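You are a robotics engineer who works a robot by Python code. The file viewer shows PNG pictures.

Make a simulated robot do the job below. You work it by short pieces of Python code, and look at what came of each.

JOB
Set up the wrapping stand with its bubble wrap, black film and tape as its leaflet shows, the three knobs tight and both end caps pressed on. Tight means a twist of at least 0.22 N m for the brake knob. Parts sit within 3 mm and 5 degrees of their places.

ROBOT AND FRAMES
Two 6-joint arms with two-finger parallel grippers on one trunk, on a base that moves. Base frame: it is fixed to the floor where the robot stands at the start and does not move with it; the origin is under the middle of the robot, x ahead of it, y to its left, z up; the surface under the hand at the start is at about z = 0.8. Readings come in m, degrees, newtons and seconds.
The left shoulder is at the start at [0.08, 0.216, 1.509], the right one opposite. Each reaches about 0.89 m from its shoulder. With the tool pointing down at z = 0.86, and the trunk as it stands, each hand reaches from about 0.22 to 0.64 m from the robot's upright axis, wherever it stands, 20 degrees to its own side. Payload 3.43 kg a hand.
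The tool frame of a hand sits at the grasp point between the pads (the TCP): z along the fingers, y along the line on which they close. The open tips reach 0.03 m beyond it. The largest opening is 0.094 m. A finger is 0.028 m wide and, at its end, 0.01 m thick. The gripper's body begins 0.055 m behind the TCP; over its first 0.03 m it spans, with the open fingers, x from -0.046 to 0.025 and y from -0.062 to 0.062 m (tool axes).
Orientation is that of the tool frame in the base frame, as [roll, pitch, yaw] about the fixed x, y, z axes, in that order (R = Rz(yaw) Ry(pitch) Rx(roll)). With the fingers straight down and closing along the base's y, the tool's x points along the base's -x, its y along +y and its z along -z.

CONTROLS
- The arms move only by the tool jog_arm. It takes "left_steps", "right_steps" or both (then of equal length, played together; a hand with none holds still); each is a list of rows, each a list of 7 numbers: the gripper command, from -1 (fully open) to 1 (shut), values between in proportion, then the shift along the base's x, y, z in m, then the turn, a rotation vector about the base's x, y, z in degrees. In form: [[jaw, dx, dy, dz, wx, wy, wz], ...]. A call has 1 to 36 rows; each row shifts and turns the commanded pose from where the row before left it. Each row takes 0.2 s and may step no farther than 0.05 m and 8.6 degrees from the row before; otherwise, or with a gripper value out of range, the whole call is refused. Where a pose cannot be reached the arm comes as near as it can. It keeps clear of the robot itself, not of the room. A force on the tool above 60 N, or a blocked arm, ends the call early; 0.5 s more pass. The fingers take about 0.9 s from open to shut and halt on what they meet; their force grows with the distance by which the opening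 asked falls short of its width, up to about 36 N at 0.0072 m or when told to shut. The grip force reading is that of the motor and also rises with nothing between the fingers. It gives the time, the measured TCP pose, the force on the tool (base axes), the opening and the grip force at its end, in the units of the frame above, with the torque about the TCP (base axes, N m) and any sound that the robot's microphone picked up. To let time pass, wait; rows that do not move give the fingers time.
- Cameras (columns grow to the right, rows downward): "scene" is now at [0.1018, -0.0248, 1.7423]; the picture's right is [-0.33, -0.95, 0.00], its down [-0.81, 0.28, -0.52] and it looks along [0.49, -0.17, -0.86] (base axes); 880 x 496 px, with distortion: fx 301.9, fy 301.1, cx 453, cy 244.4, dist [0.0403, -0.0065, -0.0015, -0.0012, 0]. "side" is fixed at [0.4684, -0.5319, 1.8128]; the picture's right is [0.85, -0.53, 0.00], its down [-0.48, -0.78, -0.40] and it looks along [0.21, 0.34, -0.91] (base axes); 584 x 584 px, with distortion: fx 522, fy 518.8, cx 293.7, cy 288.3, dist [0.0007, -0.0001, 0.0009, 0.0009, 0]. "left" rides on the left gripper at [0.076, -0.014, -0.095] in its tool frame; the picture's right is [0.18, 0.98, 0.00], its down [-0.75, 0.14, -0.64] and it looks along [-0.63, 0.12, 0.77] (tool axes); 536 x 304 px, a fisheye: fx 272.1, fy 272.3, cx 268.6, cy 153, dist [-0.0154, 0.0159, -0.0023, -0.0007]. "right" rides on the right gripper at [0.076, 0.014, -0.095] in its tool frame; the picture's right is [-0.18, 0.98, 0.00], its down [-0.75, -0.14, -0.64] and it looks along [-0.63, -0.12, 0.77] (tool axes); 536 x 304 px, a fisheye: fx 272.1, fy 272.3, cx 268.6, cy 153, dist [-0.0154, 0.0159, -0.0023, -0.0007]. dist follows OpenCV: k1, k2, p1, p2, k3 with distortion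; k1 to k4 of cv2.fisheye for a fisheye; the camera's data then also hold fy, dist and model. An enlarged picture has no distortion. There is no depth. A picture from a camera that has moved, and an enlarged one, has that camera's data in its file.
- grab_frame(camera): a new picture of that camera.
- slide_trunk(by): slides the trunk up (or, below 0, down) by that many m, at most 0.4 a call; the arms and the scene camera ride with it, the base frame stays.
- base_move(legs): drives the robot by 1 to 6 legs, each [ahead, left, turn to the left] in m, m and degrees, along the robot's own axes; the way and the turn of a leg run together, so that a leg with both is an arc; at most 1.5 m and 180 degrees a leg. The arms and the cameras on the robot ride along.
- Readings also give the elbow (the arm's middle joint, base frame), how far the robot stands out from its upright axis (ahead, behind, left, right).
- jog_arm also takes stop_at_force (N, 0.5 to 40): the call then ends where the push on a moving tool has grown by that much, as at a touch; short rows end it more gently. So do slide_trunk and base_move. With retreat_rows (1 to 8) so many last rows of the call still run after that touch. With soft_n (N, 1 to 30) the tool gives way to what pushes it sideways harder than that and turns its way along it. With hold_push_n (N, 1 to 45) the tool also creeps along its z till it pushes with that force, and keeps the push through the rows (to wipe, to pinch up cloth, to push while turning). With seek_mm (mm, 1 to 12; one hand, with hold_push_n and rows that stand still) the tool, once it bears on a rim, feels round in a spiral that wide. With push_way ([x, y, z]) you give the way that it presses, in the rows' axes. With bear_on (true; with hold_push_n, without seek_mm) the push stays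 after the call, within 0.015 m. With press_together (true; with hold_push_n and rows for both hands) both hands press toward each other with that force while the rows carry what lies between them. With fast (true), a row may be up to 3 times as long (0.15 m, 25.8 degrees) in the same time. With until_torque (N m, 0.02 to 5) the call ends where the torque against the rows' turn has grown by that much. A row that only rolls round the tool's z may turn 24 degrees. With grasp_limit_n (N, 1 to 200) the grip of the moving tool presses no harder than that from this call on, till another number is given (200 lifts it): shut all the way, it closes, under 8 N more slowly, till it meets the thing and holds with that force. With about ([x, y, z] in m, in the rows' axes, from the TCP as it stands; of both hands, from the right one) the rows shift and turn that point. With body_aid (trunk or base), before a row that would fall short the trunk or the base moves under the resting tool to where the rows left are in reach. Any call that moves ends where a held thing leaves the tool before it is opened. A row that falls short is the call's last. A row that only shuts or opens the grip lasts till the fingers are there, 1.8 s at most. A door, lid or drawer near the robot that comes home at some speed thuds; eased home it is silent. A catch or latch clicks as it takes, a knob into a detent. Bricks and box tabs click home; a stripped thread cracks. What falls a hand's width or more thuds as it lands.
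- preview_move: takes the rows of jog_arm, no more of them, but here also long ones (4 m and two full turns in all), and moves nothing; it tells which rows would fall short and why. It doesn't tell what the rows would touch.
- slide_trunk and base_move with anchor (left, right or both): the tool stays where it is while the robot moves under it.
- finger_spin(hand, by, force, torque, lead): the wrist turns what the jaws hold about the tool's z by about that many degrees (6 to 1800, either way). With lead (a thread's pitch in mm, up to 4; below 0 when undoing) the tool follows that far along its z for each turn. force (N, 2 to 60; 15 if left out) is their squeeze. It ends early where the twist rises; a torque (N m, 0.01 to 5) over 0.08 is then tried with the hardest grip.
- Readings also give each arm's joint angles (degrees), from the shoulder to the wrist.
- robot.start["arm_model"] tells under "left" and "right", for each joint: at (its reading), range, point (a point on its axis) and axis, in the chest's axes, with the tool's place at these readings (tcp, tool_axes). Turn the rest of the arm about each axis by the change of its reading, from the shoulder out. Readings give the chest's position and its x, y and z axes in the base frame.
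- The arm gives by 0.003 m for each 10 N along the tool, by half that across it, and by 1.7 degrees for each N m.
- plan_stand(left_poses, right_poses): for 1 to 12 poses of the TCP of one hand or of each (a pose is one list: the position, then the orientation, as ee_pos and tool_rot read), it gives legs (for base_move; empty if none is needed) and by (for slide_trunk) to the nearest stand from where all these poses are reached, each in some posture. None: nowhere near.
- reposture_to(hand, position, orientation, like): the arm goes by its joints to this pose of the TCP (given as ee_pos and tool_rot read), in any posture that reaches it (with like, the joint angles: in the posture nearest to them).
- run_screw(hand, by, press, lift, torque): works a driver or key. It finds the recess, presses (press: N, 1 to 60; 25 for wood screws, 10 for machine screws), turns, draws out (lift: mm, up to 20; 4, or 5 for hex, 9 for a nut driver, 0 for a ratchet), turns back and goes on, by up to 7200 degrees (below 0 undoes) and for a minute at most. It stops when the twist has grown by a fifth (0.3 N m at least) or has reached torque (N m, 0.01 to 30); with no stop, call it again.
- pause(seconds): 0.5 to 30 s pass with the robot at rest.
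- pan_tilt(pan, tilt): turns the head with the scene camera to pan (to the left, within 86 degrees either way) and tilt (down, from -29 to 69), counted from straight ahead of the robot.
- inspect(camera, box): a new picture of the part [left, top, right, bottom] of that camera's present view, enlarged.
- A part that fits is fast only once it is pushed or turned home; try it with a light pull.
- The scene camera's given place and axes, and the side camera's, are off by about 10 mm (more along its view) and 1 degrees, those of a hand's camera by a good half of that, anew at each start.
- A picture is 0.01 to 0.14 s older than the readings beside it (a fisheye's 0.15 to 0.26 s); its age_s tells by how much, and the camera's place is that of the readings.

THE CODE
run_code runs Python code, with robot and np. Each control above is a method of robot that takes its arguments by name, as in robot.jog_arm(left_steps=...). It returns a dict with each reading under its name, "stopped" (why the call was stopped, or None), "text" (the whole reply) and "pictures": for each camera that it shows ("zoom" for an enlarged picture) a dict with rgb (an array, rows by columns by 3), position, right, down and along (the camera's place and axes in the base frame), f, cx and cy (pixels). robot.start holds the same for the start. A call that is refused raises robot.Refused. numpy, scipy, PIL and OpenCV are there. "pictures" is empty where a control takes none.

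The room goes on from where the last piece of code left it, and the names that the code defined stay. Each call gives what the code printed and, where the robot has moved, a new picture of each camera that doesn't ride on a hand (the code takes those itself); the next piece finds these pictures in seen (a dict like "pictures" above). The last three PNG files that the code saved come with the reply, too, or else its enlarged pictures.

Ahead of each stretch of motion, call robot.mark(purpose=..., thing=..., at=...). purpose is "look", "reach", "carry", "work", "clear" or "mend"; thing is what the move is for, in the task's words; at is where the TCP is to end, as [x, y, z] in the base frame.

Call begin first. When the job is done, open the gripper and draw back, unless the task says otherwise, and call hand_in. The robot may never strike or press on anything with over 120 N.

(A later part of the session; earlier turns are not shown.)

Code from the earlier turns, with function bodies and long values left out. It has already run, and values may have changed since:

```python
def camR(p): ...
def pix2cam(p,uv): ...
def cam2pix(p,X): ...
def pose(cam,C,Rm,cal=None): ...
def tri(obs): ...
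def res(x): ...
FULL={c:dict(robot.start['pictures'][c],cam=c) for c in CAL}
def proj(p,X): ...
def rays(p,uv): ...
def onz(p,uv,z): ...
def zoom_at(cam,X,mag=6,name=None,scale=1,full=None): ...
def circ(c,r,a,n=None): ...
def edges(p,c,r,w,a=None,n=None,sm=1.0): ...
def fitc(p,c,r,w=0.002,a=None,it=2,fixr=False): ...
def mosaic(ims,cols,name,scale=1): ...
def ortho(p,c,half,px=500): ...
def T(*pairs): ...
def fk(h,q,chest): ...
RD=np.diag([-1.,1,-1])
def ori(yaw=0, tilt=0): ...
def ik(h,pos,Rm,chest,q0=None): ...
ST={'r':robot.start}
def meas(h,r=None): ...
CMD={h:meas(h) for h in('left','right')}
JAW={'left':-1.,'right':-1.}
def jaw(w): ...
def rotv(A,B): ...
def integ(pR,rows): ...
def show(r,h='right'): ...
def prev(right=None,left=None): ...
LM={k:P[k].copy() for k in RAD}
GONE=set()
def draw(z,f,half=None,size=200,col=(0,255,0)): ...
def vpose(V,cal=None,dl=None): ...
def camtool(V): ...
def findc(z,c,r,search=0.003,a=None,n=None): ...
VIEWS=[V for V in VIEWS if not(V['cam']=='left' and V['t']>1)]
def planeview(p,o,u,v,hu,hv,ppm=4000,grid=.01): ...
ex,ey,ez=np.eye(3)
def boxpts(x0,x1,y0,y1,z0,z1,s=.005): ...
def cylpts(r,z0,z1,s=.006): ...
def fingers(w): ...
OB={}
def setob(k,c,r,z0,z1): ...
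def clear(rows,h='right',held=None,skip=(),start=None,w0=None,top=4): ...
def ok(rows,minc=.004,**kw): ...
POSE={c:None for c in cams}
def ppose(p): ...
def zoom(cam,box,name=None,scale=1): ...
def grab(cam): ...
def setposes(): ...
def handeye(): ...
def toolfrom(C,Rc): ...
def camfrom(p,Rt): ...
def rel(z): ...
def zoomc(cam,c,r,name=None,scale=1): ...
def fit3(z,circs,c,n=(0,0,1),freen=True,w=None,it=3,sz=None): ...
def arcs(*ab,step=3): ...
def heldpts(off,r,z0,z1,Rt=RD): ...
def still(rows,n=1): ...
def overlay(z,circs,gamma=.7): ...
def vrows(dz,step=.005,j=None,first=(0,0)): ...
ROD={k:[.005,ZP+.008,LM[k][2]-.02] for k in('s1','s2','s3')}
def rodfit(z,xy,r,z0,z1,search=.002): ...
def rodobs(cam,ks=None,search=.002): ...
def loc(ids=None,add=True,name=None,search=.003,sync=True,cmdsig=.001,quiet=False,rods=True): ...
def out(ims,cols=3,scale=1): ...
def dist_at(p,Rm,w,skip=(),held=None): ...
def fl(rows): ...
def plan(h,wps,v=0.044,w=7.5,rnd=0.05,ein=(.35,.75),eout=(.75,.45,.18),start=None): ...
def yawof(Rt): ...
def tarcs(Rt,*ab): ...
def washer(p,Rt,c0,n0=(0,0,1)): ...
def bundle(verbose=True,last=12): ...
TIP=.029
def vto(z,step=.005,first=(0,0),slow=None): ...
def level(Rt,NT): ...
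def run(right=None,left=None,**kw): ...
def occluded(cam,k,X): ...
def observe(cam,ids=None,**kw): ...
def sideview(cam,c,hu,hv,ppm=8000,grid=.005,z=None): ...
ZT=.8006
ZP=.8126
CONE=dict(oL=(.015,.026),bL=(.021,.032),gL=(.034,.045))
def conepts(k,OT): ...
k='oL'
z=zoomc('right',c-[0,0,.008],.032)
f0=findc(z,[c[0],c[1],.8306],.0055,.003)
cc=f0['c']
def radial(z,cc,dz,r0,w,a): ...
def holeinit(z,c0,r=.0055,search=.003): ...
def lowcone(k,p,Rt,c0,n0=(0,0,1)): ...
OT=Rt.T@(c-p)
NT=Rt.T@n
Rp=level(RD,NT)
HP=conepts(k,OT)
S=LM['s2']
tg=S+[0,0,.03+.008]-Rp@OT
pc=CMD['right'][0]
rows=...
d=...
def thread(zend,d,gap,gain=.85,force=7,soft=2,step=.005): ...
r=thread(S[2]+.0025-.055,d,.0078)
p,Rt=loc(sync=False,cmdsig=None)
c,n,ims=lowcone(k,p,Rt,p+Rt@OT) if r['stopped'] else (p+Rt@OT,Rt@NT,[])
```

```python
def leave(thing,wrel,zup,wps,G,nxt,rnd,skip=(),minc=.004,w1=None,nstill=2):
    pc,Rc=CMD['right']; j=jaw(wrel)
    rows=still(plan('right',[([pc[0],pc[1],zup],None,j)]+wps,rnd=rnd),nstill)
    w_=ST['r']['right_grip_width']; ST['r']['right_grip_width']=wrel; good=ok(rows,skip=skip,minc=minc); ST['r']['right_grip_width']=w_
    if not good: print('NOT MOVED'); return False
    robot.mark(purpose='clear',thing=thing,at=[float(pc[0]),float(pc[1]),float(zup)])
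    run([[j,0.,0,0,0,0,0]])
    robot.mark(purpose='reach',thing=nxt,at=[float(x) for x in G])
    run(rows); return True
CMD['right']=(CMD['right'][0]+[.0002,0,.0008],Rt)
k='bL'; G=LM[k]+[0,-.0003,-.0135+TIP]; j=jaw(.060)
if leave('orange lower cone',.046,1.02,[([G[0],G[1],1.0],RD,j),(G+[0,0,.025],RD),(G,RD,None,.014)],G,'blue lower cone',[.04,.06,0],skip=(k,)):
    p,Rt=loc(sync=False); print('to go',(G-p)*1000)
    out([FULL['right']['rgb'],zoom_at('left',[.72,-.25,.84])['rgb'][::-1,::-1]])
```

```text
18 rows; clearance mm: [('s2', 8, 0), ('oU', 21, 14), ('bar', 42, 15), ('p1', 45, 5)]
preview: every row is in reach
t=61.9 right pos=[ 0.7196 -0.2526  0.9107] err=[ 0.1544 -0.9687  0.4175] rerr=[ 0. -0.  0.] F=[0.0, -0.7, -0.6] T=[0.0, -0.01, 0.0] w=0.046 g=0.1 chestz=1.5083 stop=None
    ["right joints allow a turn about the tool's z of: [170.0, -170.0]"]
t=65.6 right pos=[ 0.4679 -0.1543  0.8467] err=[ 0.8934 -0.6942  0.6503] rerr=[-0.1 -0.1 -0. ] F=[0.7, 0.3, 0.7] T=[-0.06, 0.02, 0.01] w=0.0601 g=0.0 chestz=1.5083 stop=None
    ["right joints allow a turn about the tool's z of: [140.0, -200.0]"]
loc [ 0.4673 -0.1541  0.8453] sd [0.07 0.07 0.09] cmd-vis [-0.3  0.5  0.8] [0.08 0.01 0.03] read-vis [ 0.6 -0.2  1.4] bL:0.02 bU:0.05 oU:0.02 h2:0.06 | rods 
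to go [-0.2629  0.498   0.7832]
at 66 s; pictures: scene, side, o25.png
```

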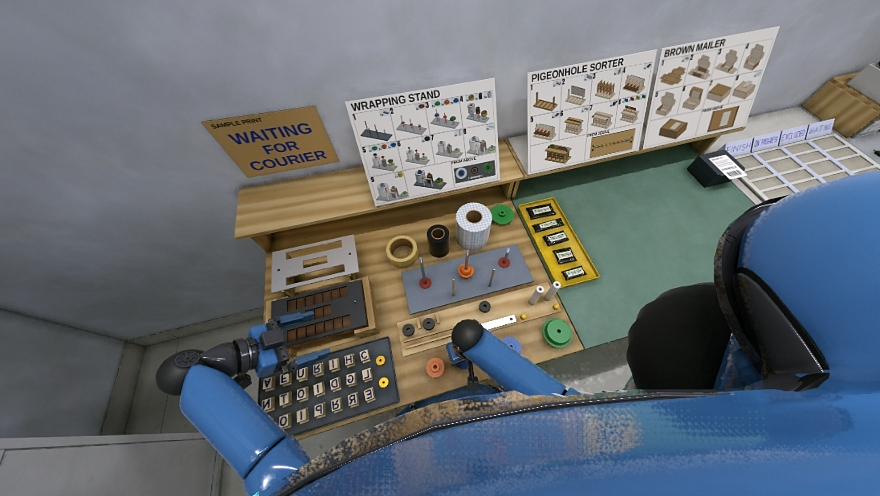

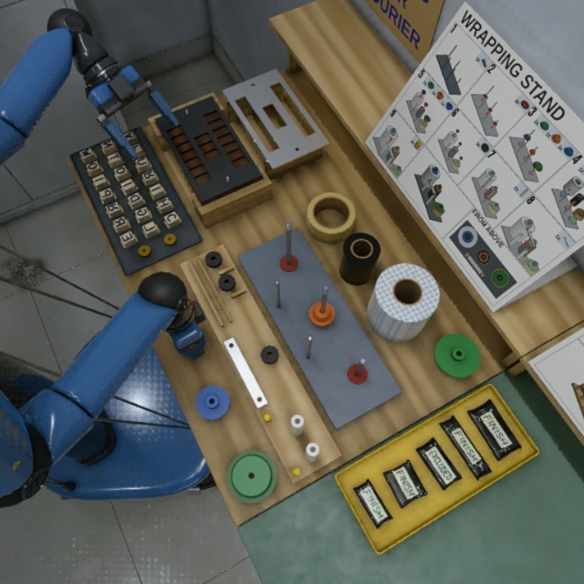

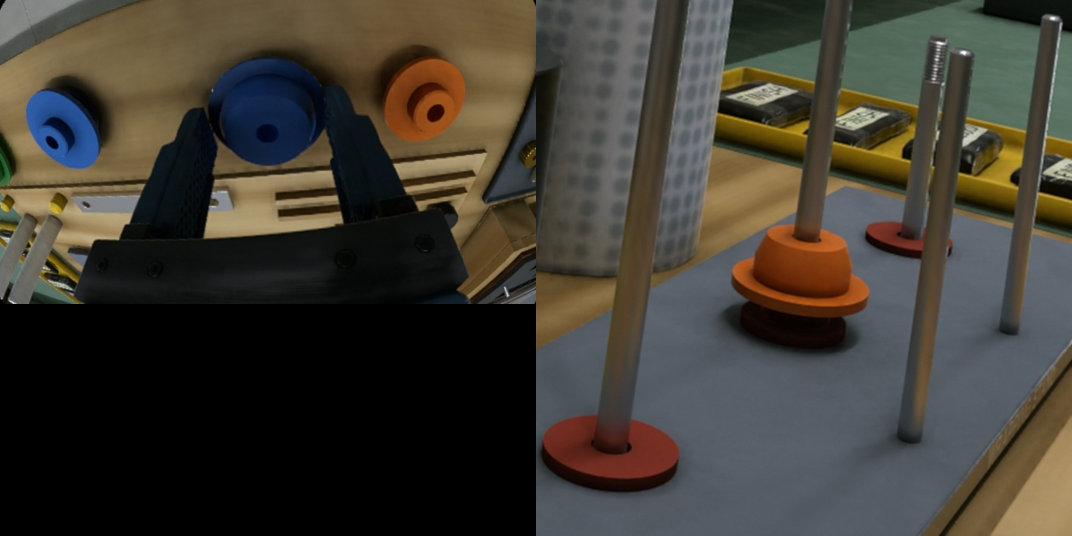

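```python
ROD['s2'][1]=.852; ROD['s1'][1]=.825; ROD['s3'][1]=.825
setob('st2',LM['s2'],.026,ZP,.8466)
def gripcone(k):
    run([[1,0.,0,0,0,0,0]],grasp_limit_n=22); GONE.add(k); OB.pop(k)
    p,Rt=loc(sync=False)
    c,n,ims=lowcone(k,p,Rt,np.array([LM[k][0],p[1]+.0003,LM[k][2]])); OT=Rt.T@(c-p); NT=Rt.T@n; print('in tool',OT*1000,NT)
    CMD['right']=((p+CMD['right'][0])/2,Rt); return OT,NT,ims
OT,NT,ims=gripcone(k)
Rp=level(RD,NT); HP=conepts(k,OT); S=LM['s1']
tg=S+[0,0,.03+.008]-Rp@OT; pc=CMD['right'][0]
rows=still(plan('right',[([pc[0],pc[1],.93],None),([.62,-.125,tg[2]-.005],Rp),(tg+[0,0,.018],Rp),(tg,Rp,None,.012)],rnd=[.06,.06,.018]),2)
if np.abs(NT[:2]).max()<.02 and ok(rows,held=HP,minc=.004):
    robot.mark(purpose='carry',thing='blue lower cone',at=(S+[0,0,-.052]).tolist())
    run(rows)
    p,Rt=loc(sync=False)
    c,n,ims=lowcone(k,p,Rt,p+Rt@OT); d=S-(c-n*.03); print('offset tool',Rt.T@(c-p)*1000,'bottom to spindle',d*1000)
out(ims+[FULL['right']['rgb'],zoom_at('left',S+[0,0,.02])['rgb'][::-1,::-1]])
```

```text
t=66.6 right pos=[ 0.4674 -0.154   0.8472] err=[ 0.3934 -0.3942  1.1503] rerr=[-0.1 -0.1 -0. ] F=[-0.2, -0.2, -0.2] T=[0.02, -0.05, 0.01] w=0.0473 g=20.2 chestz=1.5076 stop=None
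    ["right joints allow a turn about the tool's z of: [140.0, -200.0]"]
loc [ 0.467  -0.154   0.8457] sd [0.08 0.12 0.09] cmd-vis [0.1 0.4 0.3] [ 0.08 -0.    0.05] read-vis [0.4 0.  1.5] bU:0.06 oU:0.02 h2:0.06 | rods 
fit c [ 0.4674 -0.1538  0.8303] tilt xy deg [ 0.05 -0.01] inl [0.99, 0.89, 1.0, 1.0]
in tool [-0.4397  0.2325 15.438 ] [-0.0009 -0.0015 -1.    ]
15 rows; clearance mm: [('s1', 11, 12), ('oU', 27, 0), ('bar', 35, 0), ('rail2', 35, 0)]
preview: every row is in reach
t=69.9 right pos=[ 0.7305 -0.1118  1.0402] err=[ 2.1871  0.0219 -0.0897] rerr=[-0. -0. -0.] F=[0.4, -0.2, 0.1] T=[-0.04, 0.02, -0.01] w=0.0473 g=20.2 chestz=1.5076 stop=None
    ["right joints allow a turn about the tool's z of: [150.0, -190.0]"]
loc [ 0.7286 -0.1119  1.04  ] sd [0.16 0.13 0.16] cmd-vis [-0.3  0.   0.3] [ 0.02 -0.02  0.07] read-vis [1.9 0.1 0.2] s2:0.01 s3:0.02 bub:0.07 | rods s1:0.03 s1:0.01 s1:-0.03 s1:-0.10 s2:0.07 s2:0.05 s2:0.01 s3:0.05 s3:0.05 p2:-0.03 p2:-0.07 p2:-0.09 p2:-0.07
fit c [ 0.7291 -0.1116  1.0245] tilt xy deg [0.06 0.18] inl [0.99, 1.0, 1.0, 1.0]
offset tool [-0.5024  0.2921 15.5182] bottom to spindle [-0.2867  0.0837 -7.6275]
at 70 s; pictures: scene, side, o26.png
```

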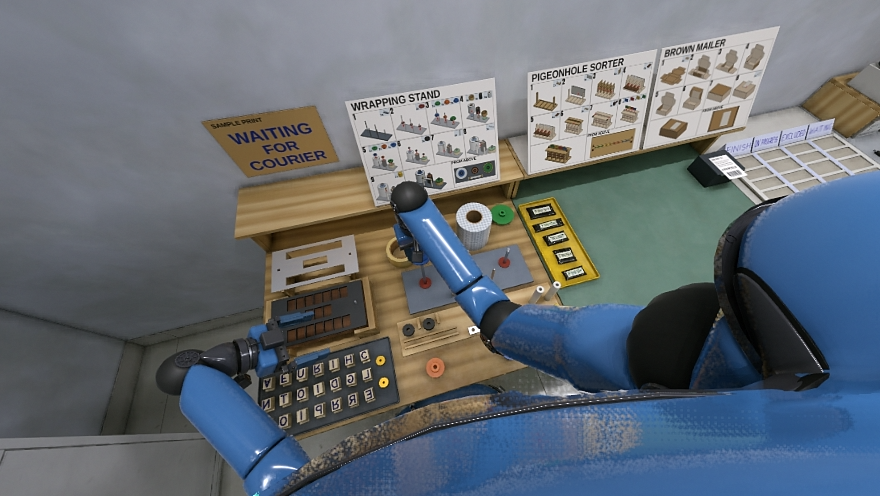

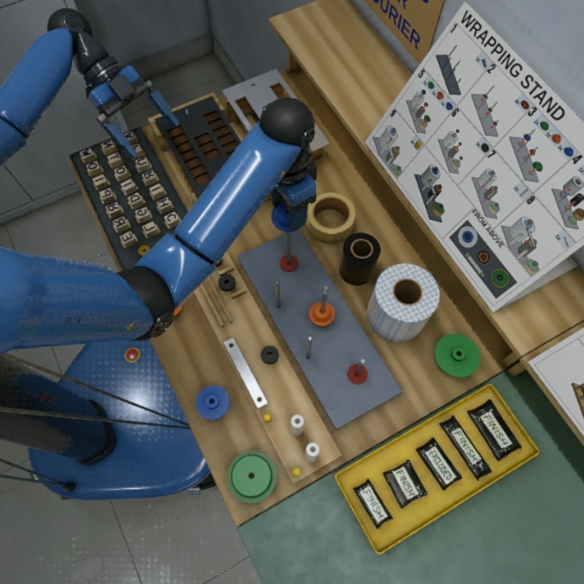

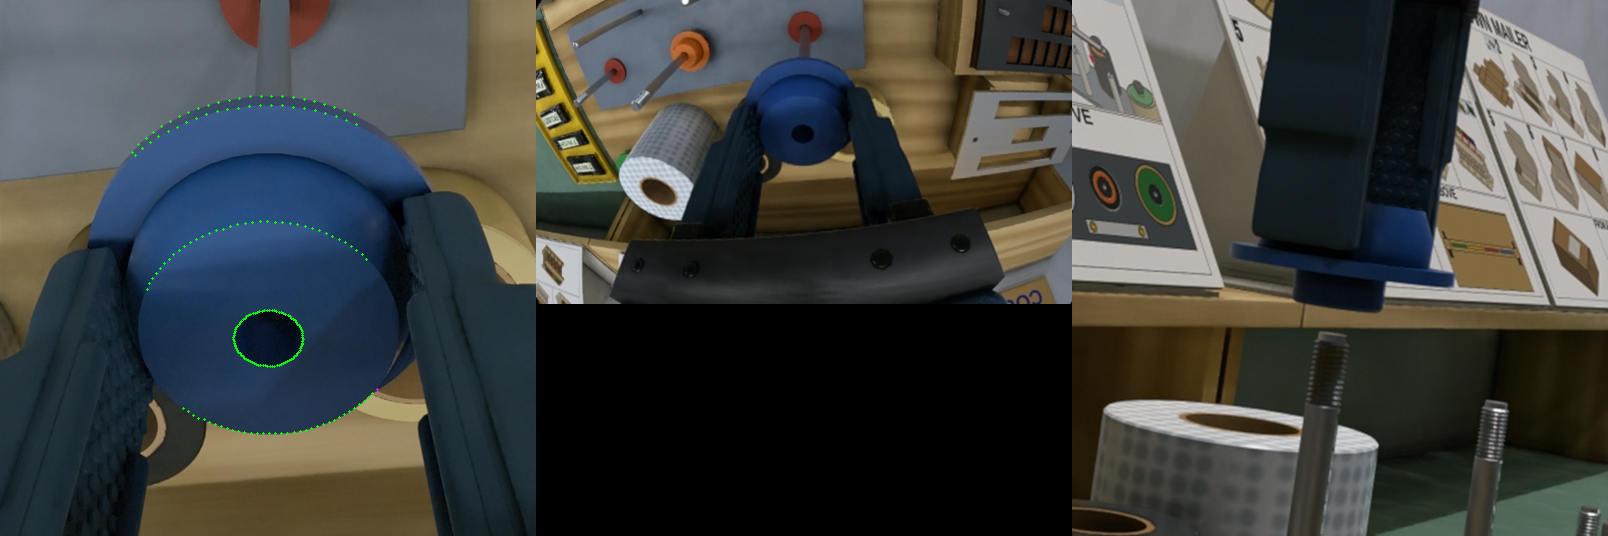

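```python
r=thread(S[2]+.001-.055,d,.0076,gain=0)
p,Rt=loc(sync=False,cmdsig=None); print('cone - spindle',(p+Rt@OT-S)*1000)
im1=zoom('right',[200,30,340,170])['rgb']
if not r['stopped']:
    CMD['right']=(np.r_[p[:2],CMD['right'][0][2]+.0005],Rt)
    k='gL'; G=LM[k]+[0,-.0003,-.0135+TIP]; j=jaw(.088)
    if leave('blue lower cone',.057,1.045,[([G[0],G[1],.99],RD,j),(G+[0,0,.025],RD),(G,RD,None,.014)],G,'green lower cone',[.04,.06,0],skip=(k,)):
        p,Rt=loc(sync=False); print('to go',(G-p)*1000)
out([im1,FULL['right']['rgb'],zoom_at('left',[.725,-.15,.84])['rgb'][::-1,::-1]])
```

```text
t=75.0 right pos=[ 0.7305 -0.1118  0.933 ] err=[1.9261 0.0639 0.1482] rerr=[-0.   0.1 -0. ] F=[0.6, 0.5, 0.1] T=[-0.01, 0.02, 0.03] w=0.0473 g=20.4 chestz=1.5076 stop=None
    ["right joints allow a turn about the tool's z of: [150.0, -190.0]"]
loc [ 0.7286 -0.1117  0.9329] sd [0.14 0.17 0.84] cmd-vis [-0.  -0.1 -0. ] [ 0.04 -0.15  0.03] read-vis [ 1.9 -0.1  0.1]  | rods s1:0.00 s2:0.04 s2:0.04 s2:0.01 s3:-0.10 p1:-0.01 p1:-0.04 p2:0.01
cone - spindle [  0.2291   0.0667 -69.4148]
21 rows; clearance mm: [('s1', 6, 0), ('r2', 53, 16), ('c2', 53, 17), ('s2', 54, 4)]
preview: right hand would fall short: row 12, 13, 14, 15, 16, 17, 18 (row 12: the arm would meet the robot's body; short by 0.031 m and 0.0 degrees; no clear posture reaches the last pose from here; it does with the base 0.071 m ahead and 0.071 to the left; it does with the tool turned by [0.0, 15.0, 0.0] degrees about the base axes; with body_aid the robot looks for a place from which the rows are in reach)
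NOT MOVED
at 75 s; pictures: scene, side, o27.png
```

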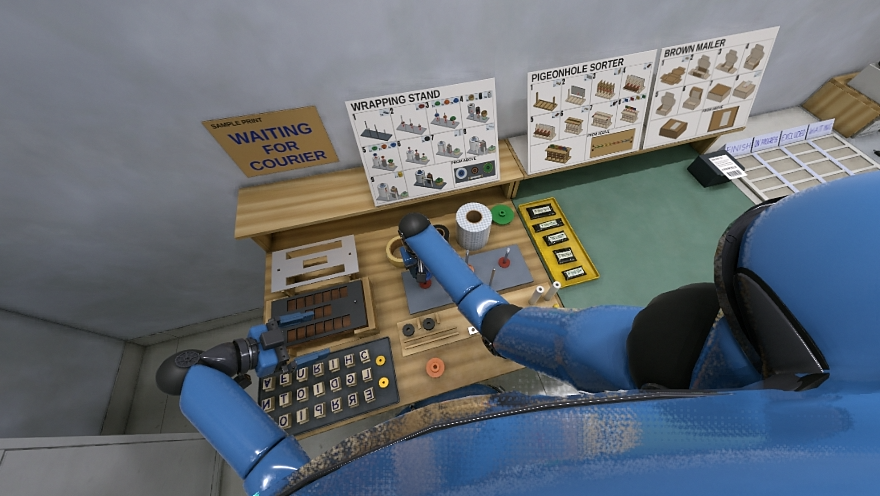

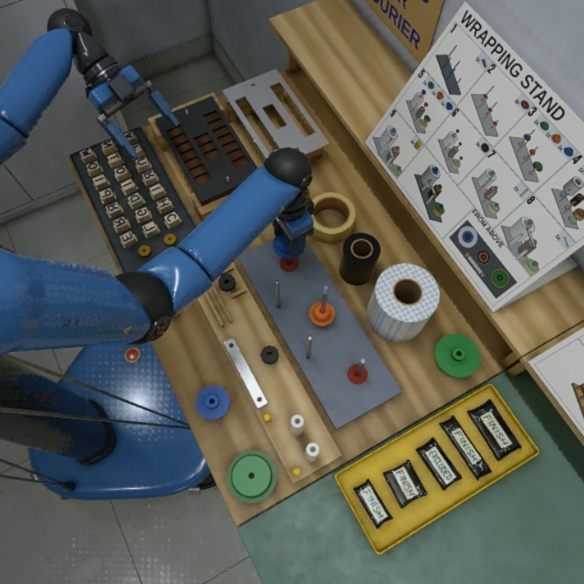

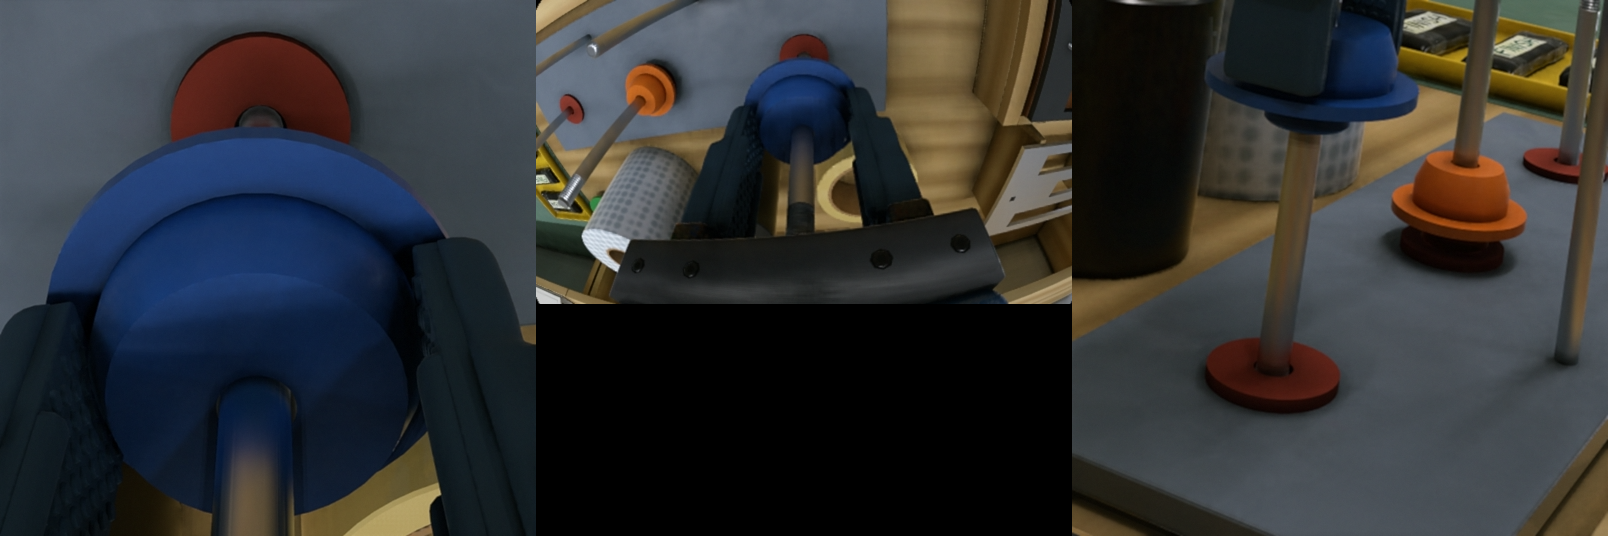

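```python
pc=CMD['right'][0]
for yaw,tilt in((0,-4),(0,-6),(0,-8),(0,-10),(0,-12),(-30,-4),(-30,-6),(-30,-8),(-30,-10),(-50,-6),(-50,-8),(-50,-10)):
    Rg=ori(yaw,tilt); Gt=LM['gL']+[0,0,-.0135]-Rg[:,2]*TIP-Rg[:,0]*.004
    rows=plan('right',[([pc[0],pc[1],1.045],None,j),([.52,-.40,.99],RD),(Gt+[0,0,.05],Rg),(Gt,Rg)],rnd=[.04,.06,0])
    print(yaw,tilt,robot.preview_move(right_steps=rows)['text'][:150])
```

```text
0 -4 right hand would fall short: row 13, 14, 15, 16, 17 (row 13: the arm would meet the robot's body; short by 0.02 m and 1.0 degrees; no clear posture re
0 -6 right hand would fall short: row 13, 14, 15, 16, 17 (row 13: the arm would meet the robot's body; short by 0.004 m and 0.0 degrees; another posture of
0 -8 every row is in reach
0 -10 every row is in reach
0 -12 every row is in reach
-30 -4 right hand would fall short: row 14, 15, 16, 17 (row 14: the arm would meet the robot's body; short by 0.03 m and 7.0 degrees; another posture of the 
-30 -6 right hand would fall short: row 14, 15, 16 (row 14: the arm would meet the robot's body; short by 0.011 m and 3.0 degrees; another posture of the arm
-30 -8 every row is in reach
-30 -10 every row is in reach
-50 -6 right hand would fall short: row 16, 17, 18 (row 16: the arm would meet the robot's body; short by 0.018 m and 7.0 degrees; another posture of the arm
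-50 -8 every row is in reach
-50 -10 every row is in reach
at 75 s; pictures: scene, side
```

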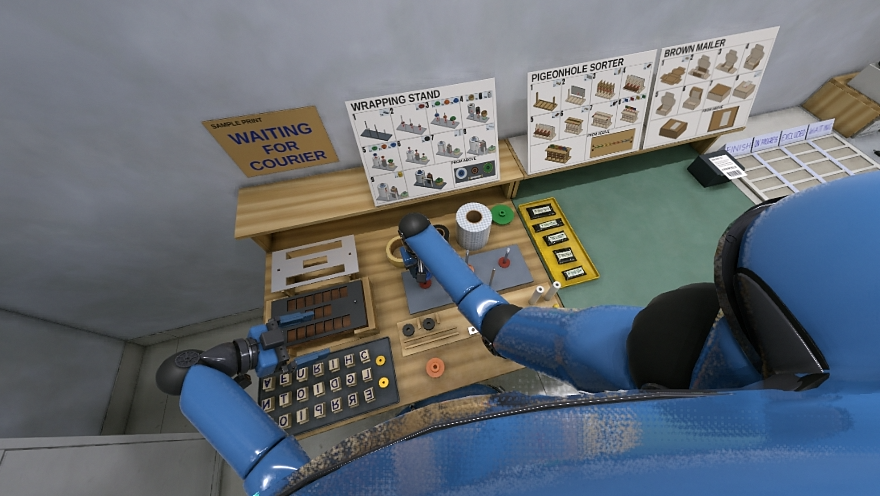

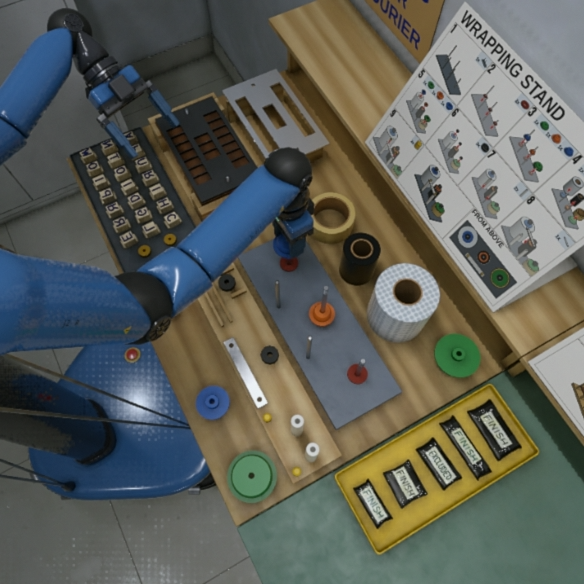

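```python
Rg=ori(0,-10); G=LM['gL']+[0,-.0003,-.016+.0045]-Rg[:,2]*TIP-Rg[:,0]*.001; j=jaw(.088)
setob('st1',LM['s1'],.032,ZP,.8466); ROD['s1'][1]=.852
if leave('blue lower cone',.057,1.045,[([.50,-.41,.98],ori(0,-3),j),(G+[0,0,.045],Rg),(G,Rg,None,.02)],G,'green lower cone',[.04,.06,0.02],skip=(k,)):
    p,Rt=loc(sync=False); print('to go',(G-p)*1000)
out([FULL['right']['rgb'],zoom_at('left',[.725,-.15,.84])['rgb'][::-1,::-1],zoom_at('left',LM['gL'])['rgb'][::-1,::-1]])
```

```text
20 rows; clearance mm: [('s1', 7, 0), ('r2', 33, 18), ('r1', 36, 18), ('p2', 47, 7)]
preview: every row is in reach
t=75.8 right pos=[ 0.7286 -0.1117  0.9339] err=[0.0182 0.0446 0.5482] rerr=[ 0.  -0.1  0. ] F=[-0.1, -1.2, 0.2] T=[0.0, 0.01, 0.02] w=0.0571 g=0.1 chestz=1.5076 stop=None
    ["right joints allow a turn about the tool's z of: [150.0, -190.0]"]
t=79.9 right pos=[ 0.4501 -0.4422  0.8478] err=[1.3909 1.2709 0.3571] rerr=[-0.  -0.1 -0.4] F=[0.0, 0.4, -0.7] T=[0.01, 0.0, 0.01] w=0.0881 g=0.0 chestz=1.5076 stop=None
    ["right joints allow a turn about the tool's z of: [210.0, -120.0]"]
loc [ 0.4494 -0.4434  0.8476] sd [0.1  0.08 0.17] cmd-vis [-0.7 -0.1 -0.1] [-0.09  0.09  0.36] read-vis [0.7 1.2 0.2] k3:0.08 bU:0.08 gL:0.06 | rods p1:-0.07
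to go [-0.7283 -0.0826 -0.1118]
at 80 s; pictures: scene, side, o28.png
```

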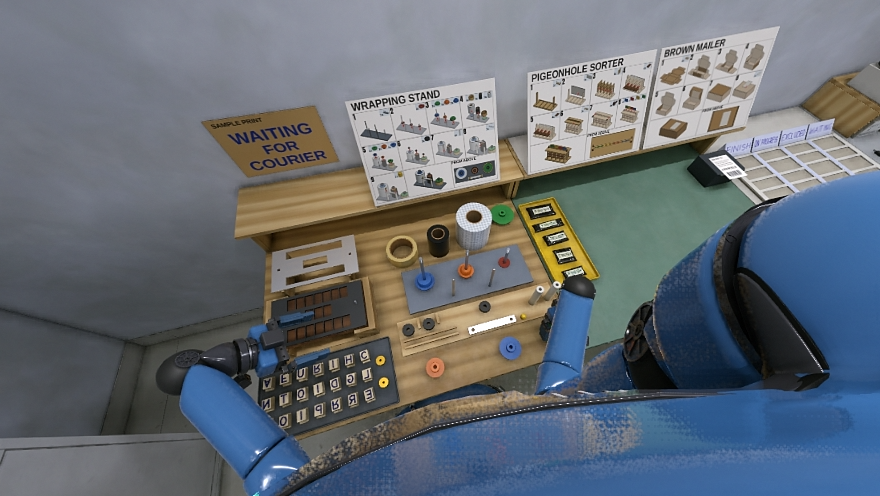

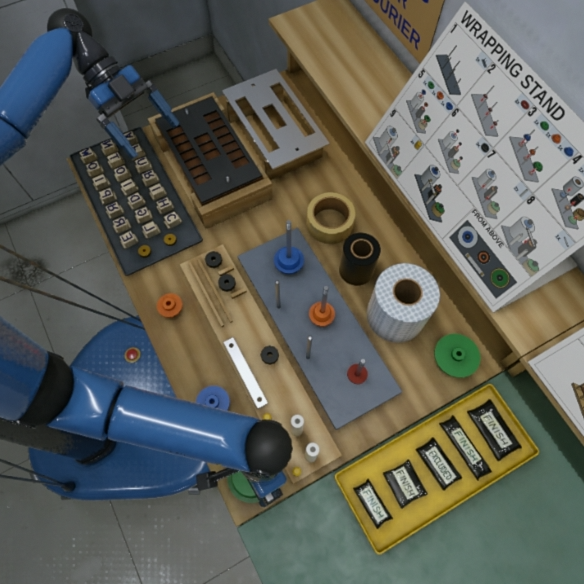

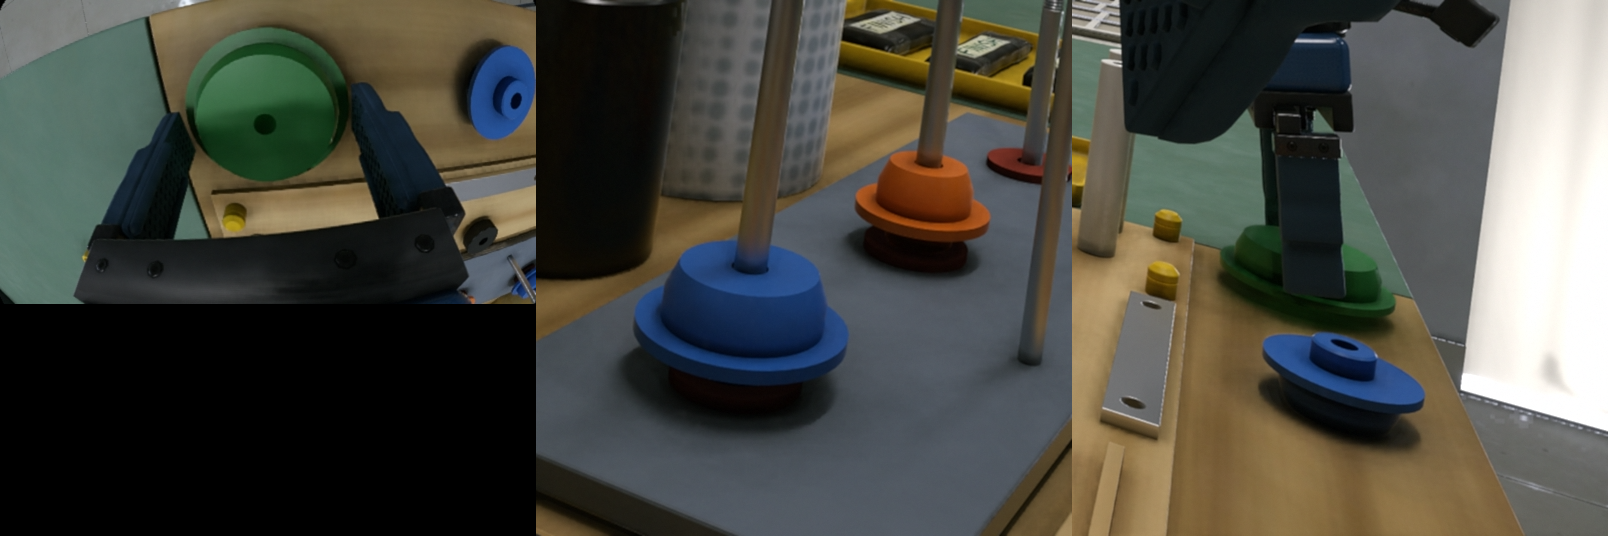

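```python
OT,NT,ims=gripcone(k)
Rp=level(Rg,NT); print(rotv(Rg,Rp)); S=LM['s3']
Ax=Rp.T@np.column_stack([ex,-ey,-ez])
def conepts(k,OT,Ax=np.eye(3)): return np.vstack([cylpts(CONE[k][0]+.003,0,.016,.005),cylpts(CONE[k][1],.016,.02,.005),cylpts(.013,.02,.03,.005)])@Ax.T+OT
HP=conepts(k,OT,Ax)
tg=S+[0,0,.03+.008]-Rp@OT; pc=CMD['right'][0]
rows=still(plan('right',[([pc[0]+.012,pc[1],.988],None),(tg+[0,0,.02],Rp),(tg,Rp,None,.012)],rnd=[.045,.02]),2)
if np.abs(rotv(Rg,Rp)).max()<2 and ok(rows,held=HP,minc=.005):
    robot.mark(purpose='carry',thing='green lower cone',at=(S+[0,0,-.048]).tolist())
    run(rows)
    p,Rt=loc(sync=False)
    c,n,ims=lowcone(k,p,Rt,p+Rt@OT); d=S-(c-n*.03); print('offset tool',Rt.T@(c-p)*1000,'bottom to spindle',d*1000)
out(ims+[FULL['right']['rgb'],zoom_at('left',S+[0,0,.02])['rgb'][::-1,::-1]])
```

```text
t=81.3 right pos=[ 0.4504 -0.4421  0.8478] err=[1.6909 1.3709 0.3571] rerr=[ 0.1 -0.1 -0.4] F=[0.6, 0.9, 0.4] T=[0.0, -0.01, 0.02] w=0.0744 g=21.5 chestz=1.5076 stop=None
    ["right joints allow a turn about the tool's z of: [210.0, -120.0]"]
loc [ 0.4497 -0.4431  0.8473] sd [0.16 0.24 0.25] cmd-vis [-1.  -0.3  0.1] [-0.1   0.07  0.3 ] read-vis [0.7 1.  0.5] k3:0.08 bU:0.05 | rods p1:-0.10
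fit c [ 0.4429 -0.4429  0.8304] tilt xy deg [ 0.06 -0.06] inl [0.88, 1.0, 0.96, 0.88]
in tool [ 3.7578  0.2012 17.7802] [ 0.1714  0.0007 -0.9852]
[ 0.0427 -0.1302 -0.    ]
15 rows; clearance mm: [('s3', 11, 12), ('r1', 23, 6), ('c2', 27, 0), ('r2', 33, 5)]
preview: every row is in reach
t=83.2 right pos=[ 0.5732 -0.4176  0.988 ] err=[-145.7761  -28.3025   23.0307] rerr=[ 0.2  0.6 -0.2] F=[-0.6, -0.5, 0.6] T=[0.02, -0.04, 0.01] w=0.0433 g=0.0 chestz=1.5084 stop=stopped in row 8 (right hand): the held thing left the tool; the commanded pose is now the measured one
    ["right joints allow a turn about the tool's z of: [200.0, -140.0]", 'stopped in row 8 (right hand): the held thing left the tool; the commanded pose is now the measured one']
loc [ 0.5742 -0.4174  0.9864] sd [0.11 0.11 0.21] cmd-vis [-1.5  0.5  1.6] [-0.11 -0.7   0.32] read-vis [-1.  -0.2  1.6] k2:0.50 k3:0.07 r2:0.08 h1:0.15 h2:0.02 tape:0.48 | rods s1:-0.23 s2:-0.11 s2:-0.08 p1:-0.01 p1:0.01 p1:-0.01 p2:-0.03 p2:-0.01 p2:-0.01 p2:0.01
fit c [ 0.564  -0.417   0.9712] tilt xy deg [ 0.85 -1.73] inl [0.33, 0.47, 0.26, 0.69]
offset tool [ 7.2448  0.2458 16.7948] bottom to spindle [148.6642  27.0301 -31.1466]
at 85 s; pictures: scene, side, o29.png
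```

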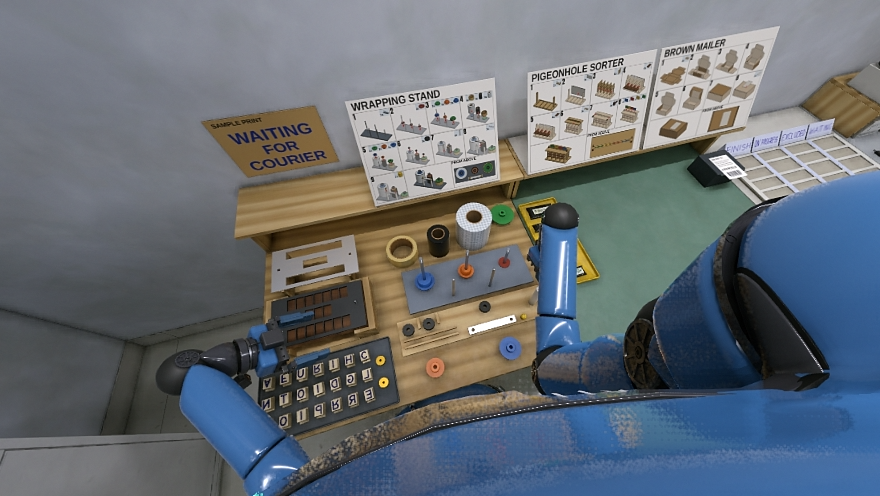

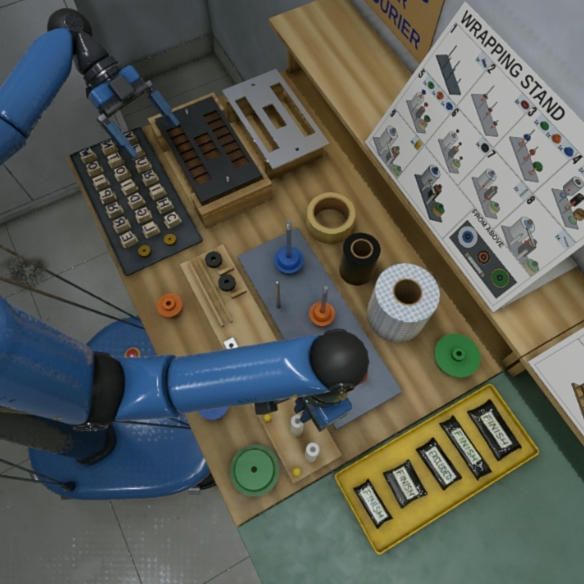

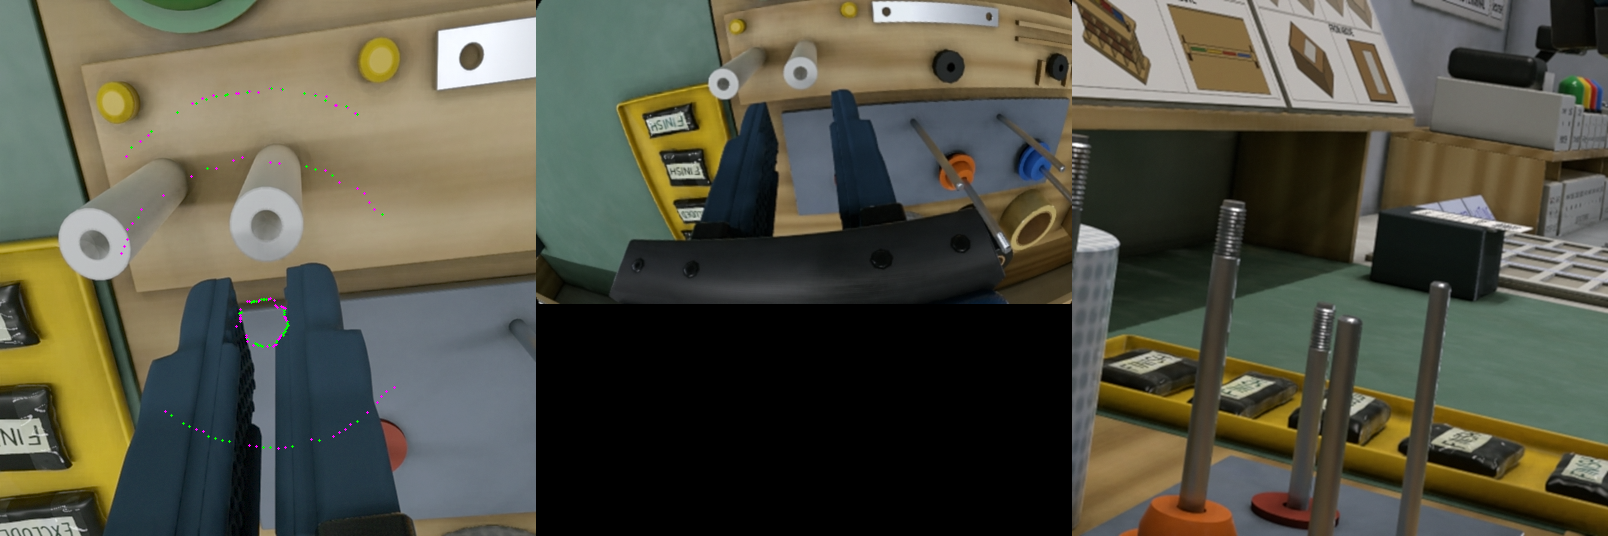

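```python
VIEWS[:]=[V for V in VIEWS if not(V['cam']=='right' and V['t']>83)]
grab('side'); grab('left'); grab('scene')
z=zoomc('side',LM['gL'],.06)
f=findc(z,LM['gL']+[.008,.008,0],.034,.012); print(f['c'],f['r'],f['inl'])
c0=holeinit(z,np.r_[f['c'][:2],.8306]); zl=zoomc('left',c0,.05)
c,n,ims=fit3([z,zl],[(.034,0,None),(.0055,0,None,z),(.045,-.016,None,z)],c0,w=.0008)
print(c-LM['gL']); gL2=c.copy()
V=observe('side',['r1','r2','bU','h1','h2','k3','k1','k2','oU'],add=False); C,Rm=POSE['side']
for q,(dd,_) in V['ob'].items(): dd=Rm@dd; print(q,((C+dd*(LM[q][2]-C[2])/dd[2]-LM[q])[:2]*1000).round(2))
out(ims+[zoom_at('side',[.52,-.43,.82])['rgb']])
print(ST['r']['right_grip_width'], robot.grab_frame(camera='right')['text'])
```

```text
[ 0.4522 -0.4367  0.8304] 0.03398027088133336 1.0
fit c [ 0.4522 -0.4367  0.8307] tilt xy deg [-0.07  0.1 ] inl [1.0, 1.0, 1.0, 0.87]
[0.0095 0.0065 0.0001]
r1 [ 0.15 -0.35]
r2 [ 0.01 -0.19]
h1 [-0.02 -0.31]
k1 [ 0.05 -0.23]
k2 [ 0.01 -0.31]
oU [0.02 0.  ]
0.0433 taken
at 85 s; pictures: o30.png
```

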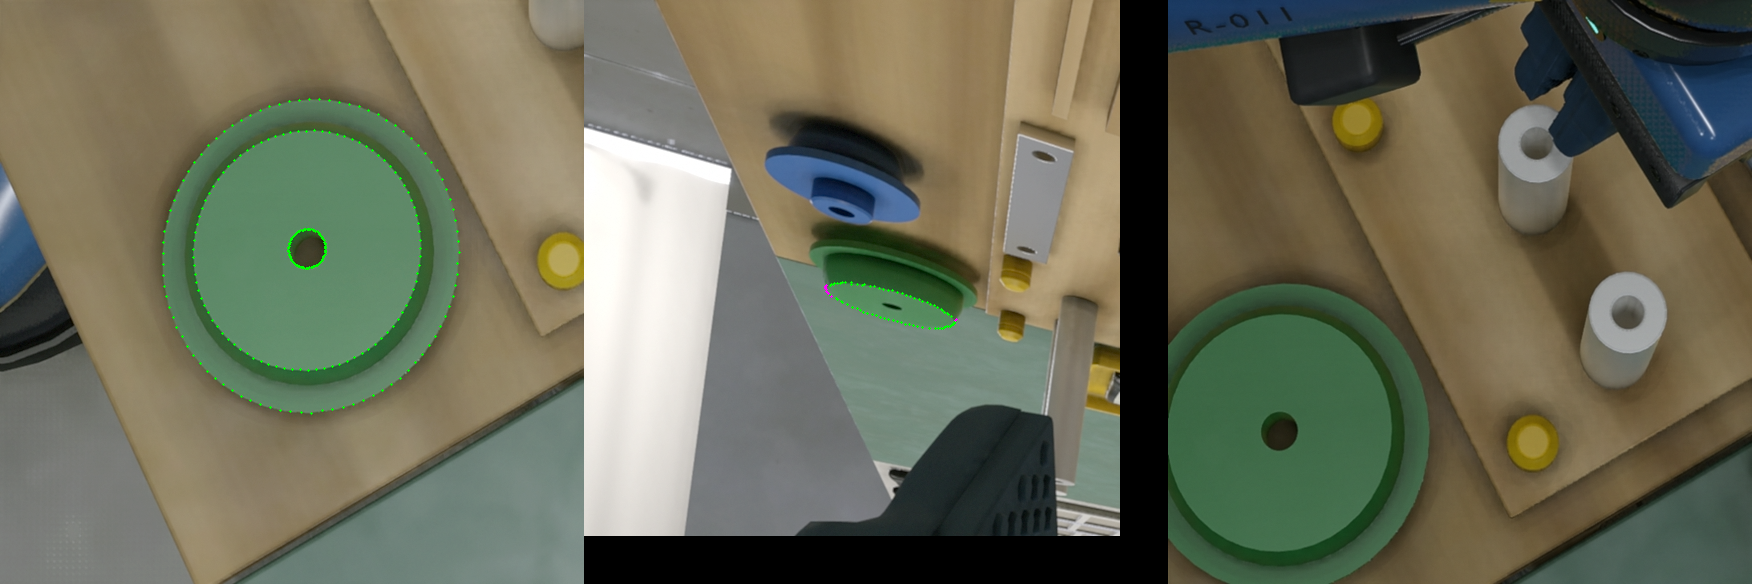

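```python
for q in('r1','r2','h1','h2','k1','k2','k3'): LM[q]=LM[q]+[.00003,-.00029,0]
LM['gL']=np.r_[gL2[:2],.8306]; GONE.discard('gL'); OB['gL']=[(LM['gL'][:2].copy(),.0376,ZT,.8306),(LM['gL'][:2].copy(),.045,ZT,.8146)]
CMD['right']=(p.copy(),Rt); JAW['right']=-1.
Rg=ori(0,-8.5); G=LM['gL']+[0,-.0003,-.0225]-Rg[:,2]*TIP
rows=still(plan('right',[([G[0]+.012,G[1],.985],Rg),(G+[0,0,.04],Rg),(G+[0,0,.0125],Rg,None,.014)],rnd=[.05,0]),2)
if ok(rows,w0=.094,minc=.003):
    robot.mark(purpose='mend',thing='green lower cone',at=G.tolist())
    run(rows)
    p,Rt=loc(sync=False); print('to go',(G-p)*1000)
    out([zoom('right',[140,0,400,260])['rgb'],zoom_at('left',LM['gL'])['rgb'][::-1,::-1]])
```

```text
12 rows; clearance mm: [('gL', 4, 10), ('r2', 28, 9), ('r1', 31, 9), ('c2', 42, 9)]
preview: every row is in reach
t=87.3 right pos=[ 0.4568 -0.4378  0.8494] err=[ 0.3493 -0.7972  0.1185] rerr=[-0.3 -0.2  0.2] F=[-0.5, -0.1, 0.2] T=[0.03, 0.0, 0.04] w=0.0936 g=0.1 chestz=1.5082 stop=None
    ["right joints allow a turn about the tool's z of: [210.0, -130.0]"]
loc [ 0.4571 -0.4372  0.8493] sd [0.1  0.08 0.16] cmd-vis [-0.7  0.2 -0.1] [ 0.19  0.06 -0.06] read-vis [-0.3 -0.6  0.1] k3:0.07 bU:0.03 gL:0.02 | rods p1:0.09 p1:0.11
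to go [ -0.6904   0.2045 -12.566 ]
at 87 s; pictures: scene, side, o31.png
```

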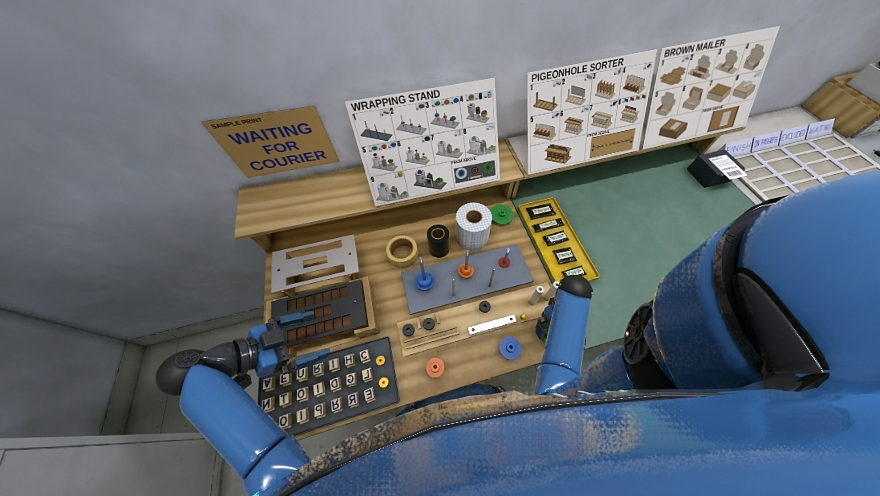

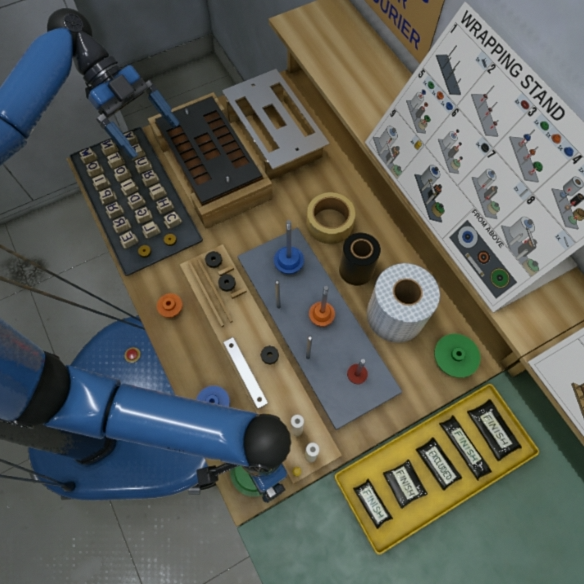

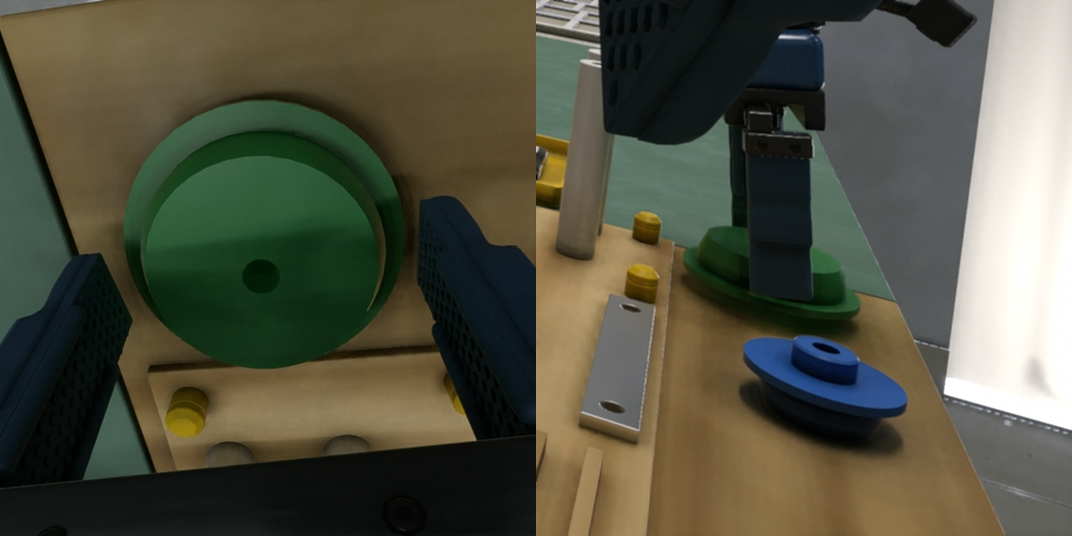

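```python
r=run(vrows(-.0135,.0045),stop_at_force=3)
if not r['stopped']:
    run([[1,0.,0,0,0,0,0]],grasp_limit_n=200); GONE.add(k); OB.pop(k)
    p,Rt=loc(sync=False)
    c,n,ims=lowcone(k,p,Rt,np.array([LM[k][0],p[1]+.0003,LM[k][2]])); OT=Rt.T@(c-p); NT=Rt.T@n; print('in tool',OT*1000,NT)
    CMD['right']=((p+CMD['right'][0])/2,Rt)
    out(ims+[zoom_at('left',LM['gL'])['rgb'][::-1,::-1]])
```

```text
t=88.4 right pos=[ 0.4565 -0.437   0.8364] err=[0.0493 0.0028 0.6185] rerr=[-0.2 -0.2  0.2] F=[-0.7, 0.1, -0.4] T=[0.0, -0.02, 0.01] w=0.0936 g=0.1 chestz=1.5082 stop=None
    ["right joints allow a turn about the tool's z of: [210.0, -130.0]"]
t=89.5 right pos=[ 0.4567 -0.4371  0.8367] err=[ 0.2493 -0.0972  0.9185] rerr=[-0.2 -0.2  0.2] F=[-0.8, 0.0, 1.5] T=[0.02, 0.0, 0.01] w=0.089 g=36.2 chestz=1.5082 stop=None
    ["right joints allow a turn about the tool's z of: [210.0, -130.0]"]
loc [ 0.4561 -0.4367  0.8362] sd [0.15 0.24 0.24] cmd-vis [ 0.3 -0.3 -0.4] [ 0.15  0.04 -0.08] read-vis [ 0.6 -0.4  0.5] k3:0.05 bU:0.03 | rods p1:0.10
fit c [ 0.4524 -0.4365  0.8304] tilt xy deg [ 0.03 -0.05] inl [0.97, 1.0, 0.58, 0.54]
in tool [2.8843 0.1961 6.3239] [ 0.1466 -0.0035 -0.9892]
at 90 s; pictures: scene, side, o32.png
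```

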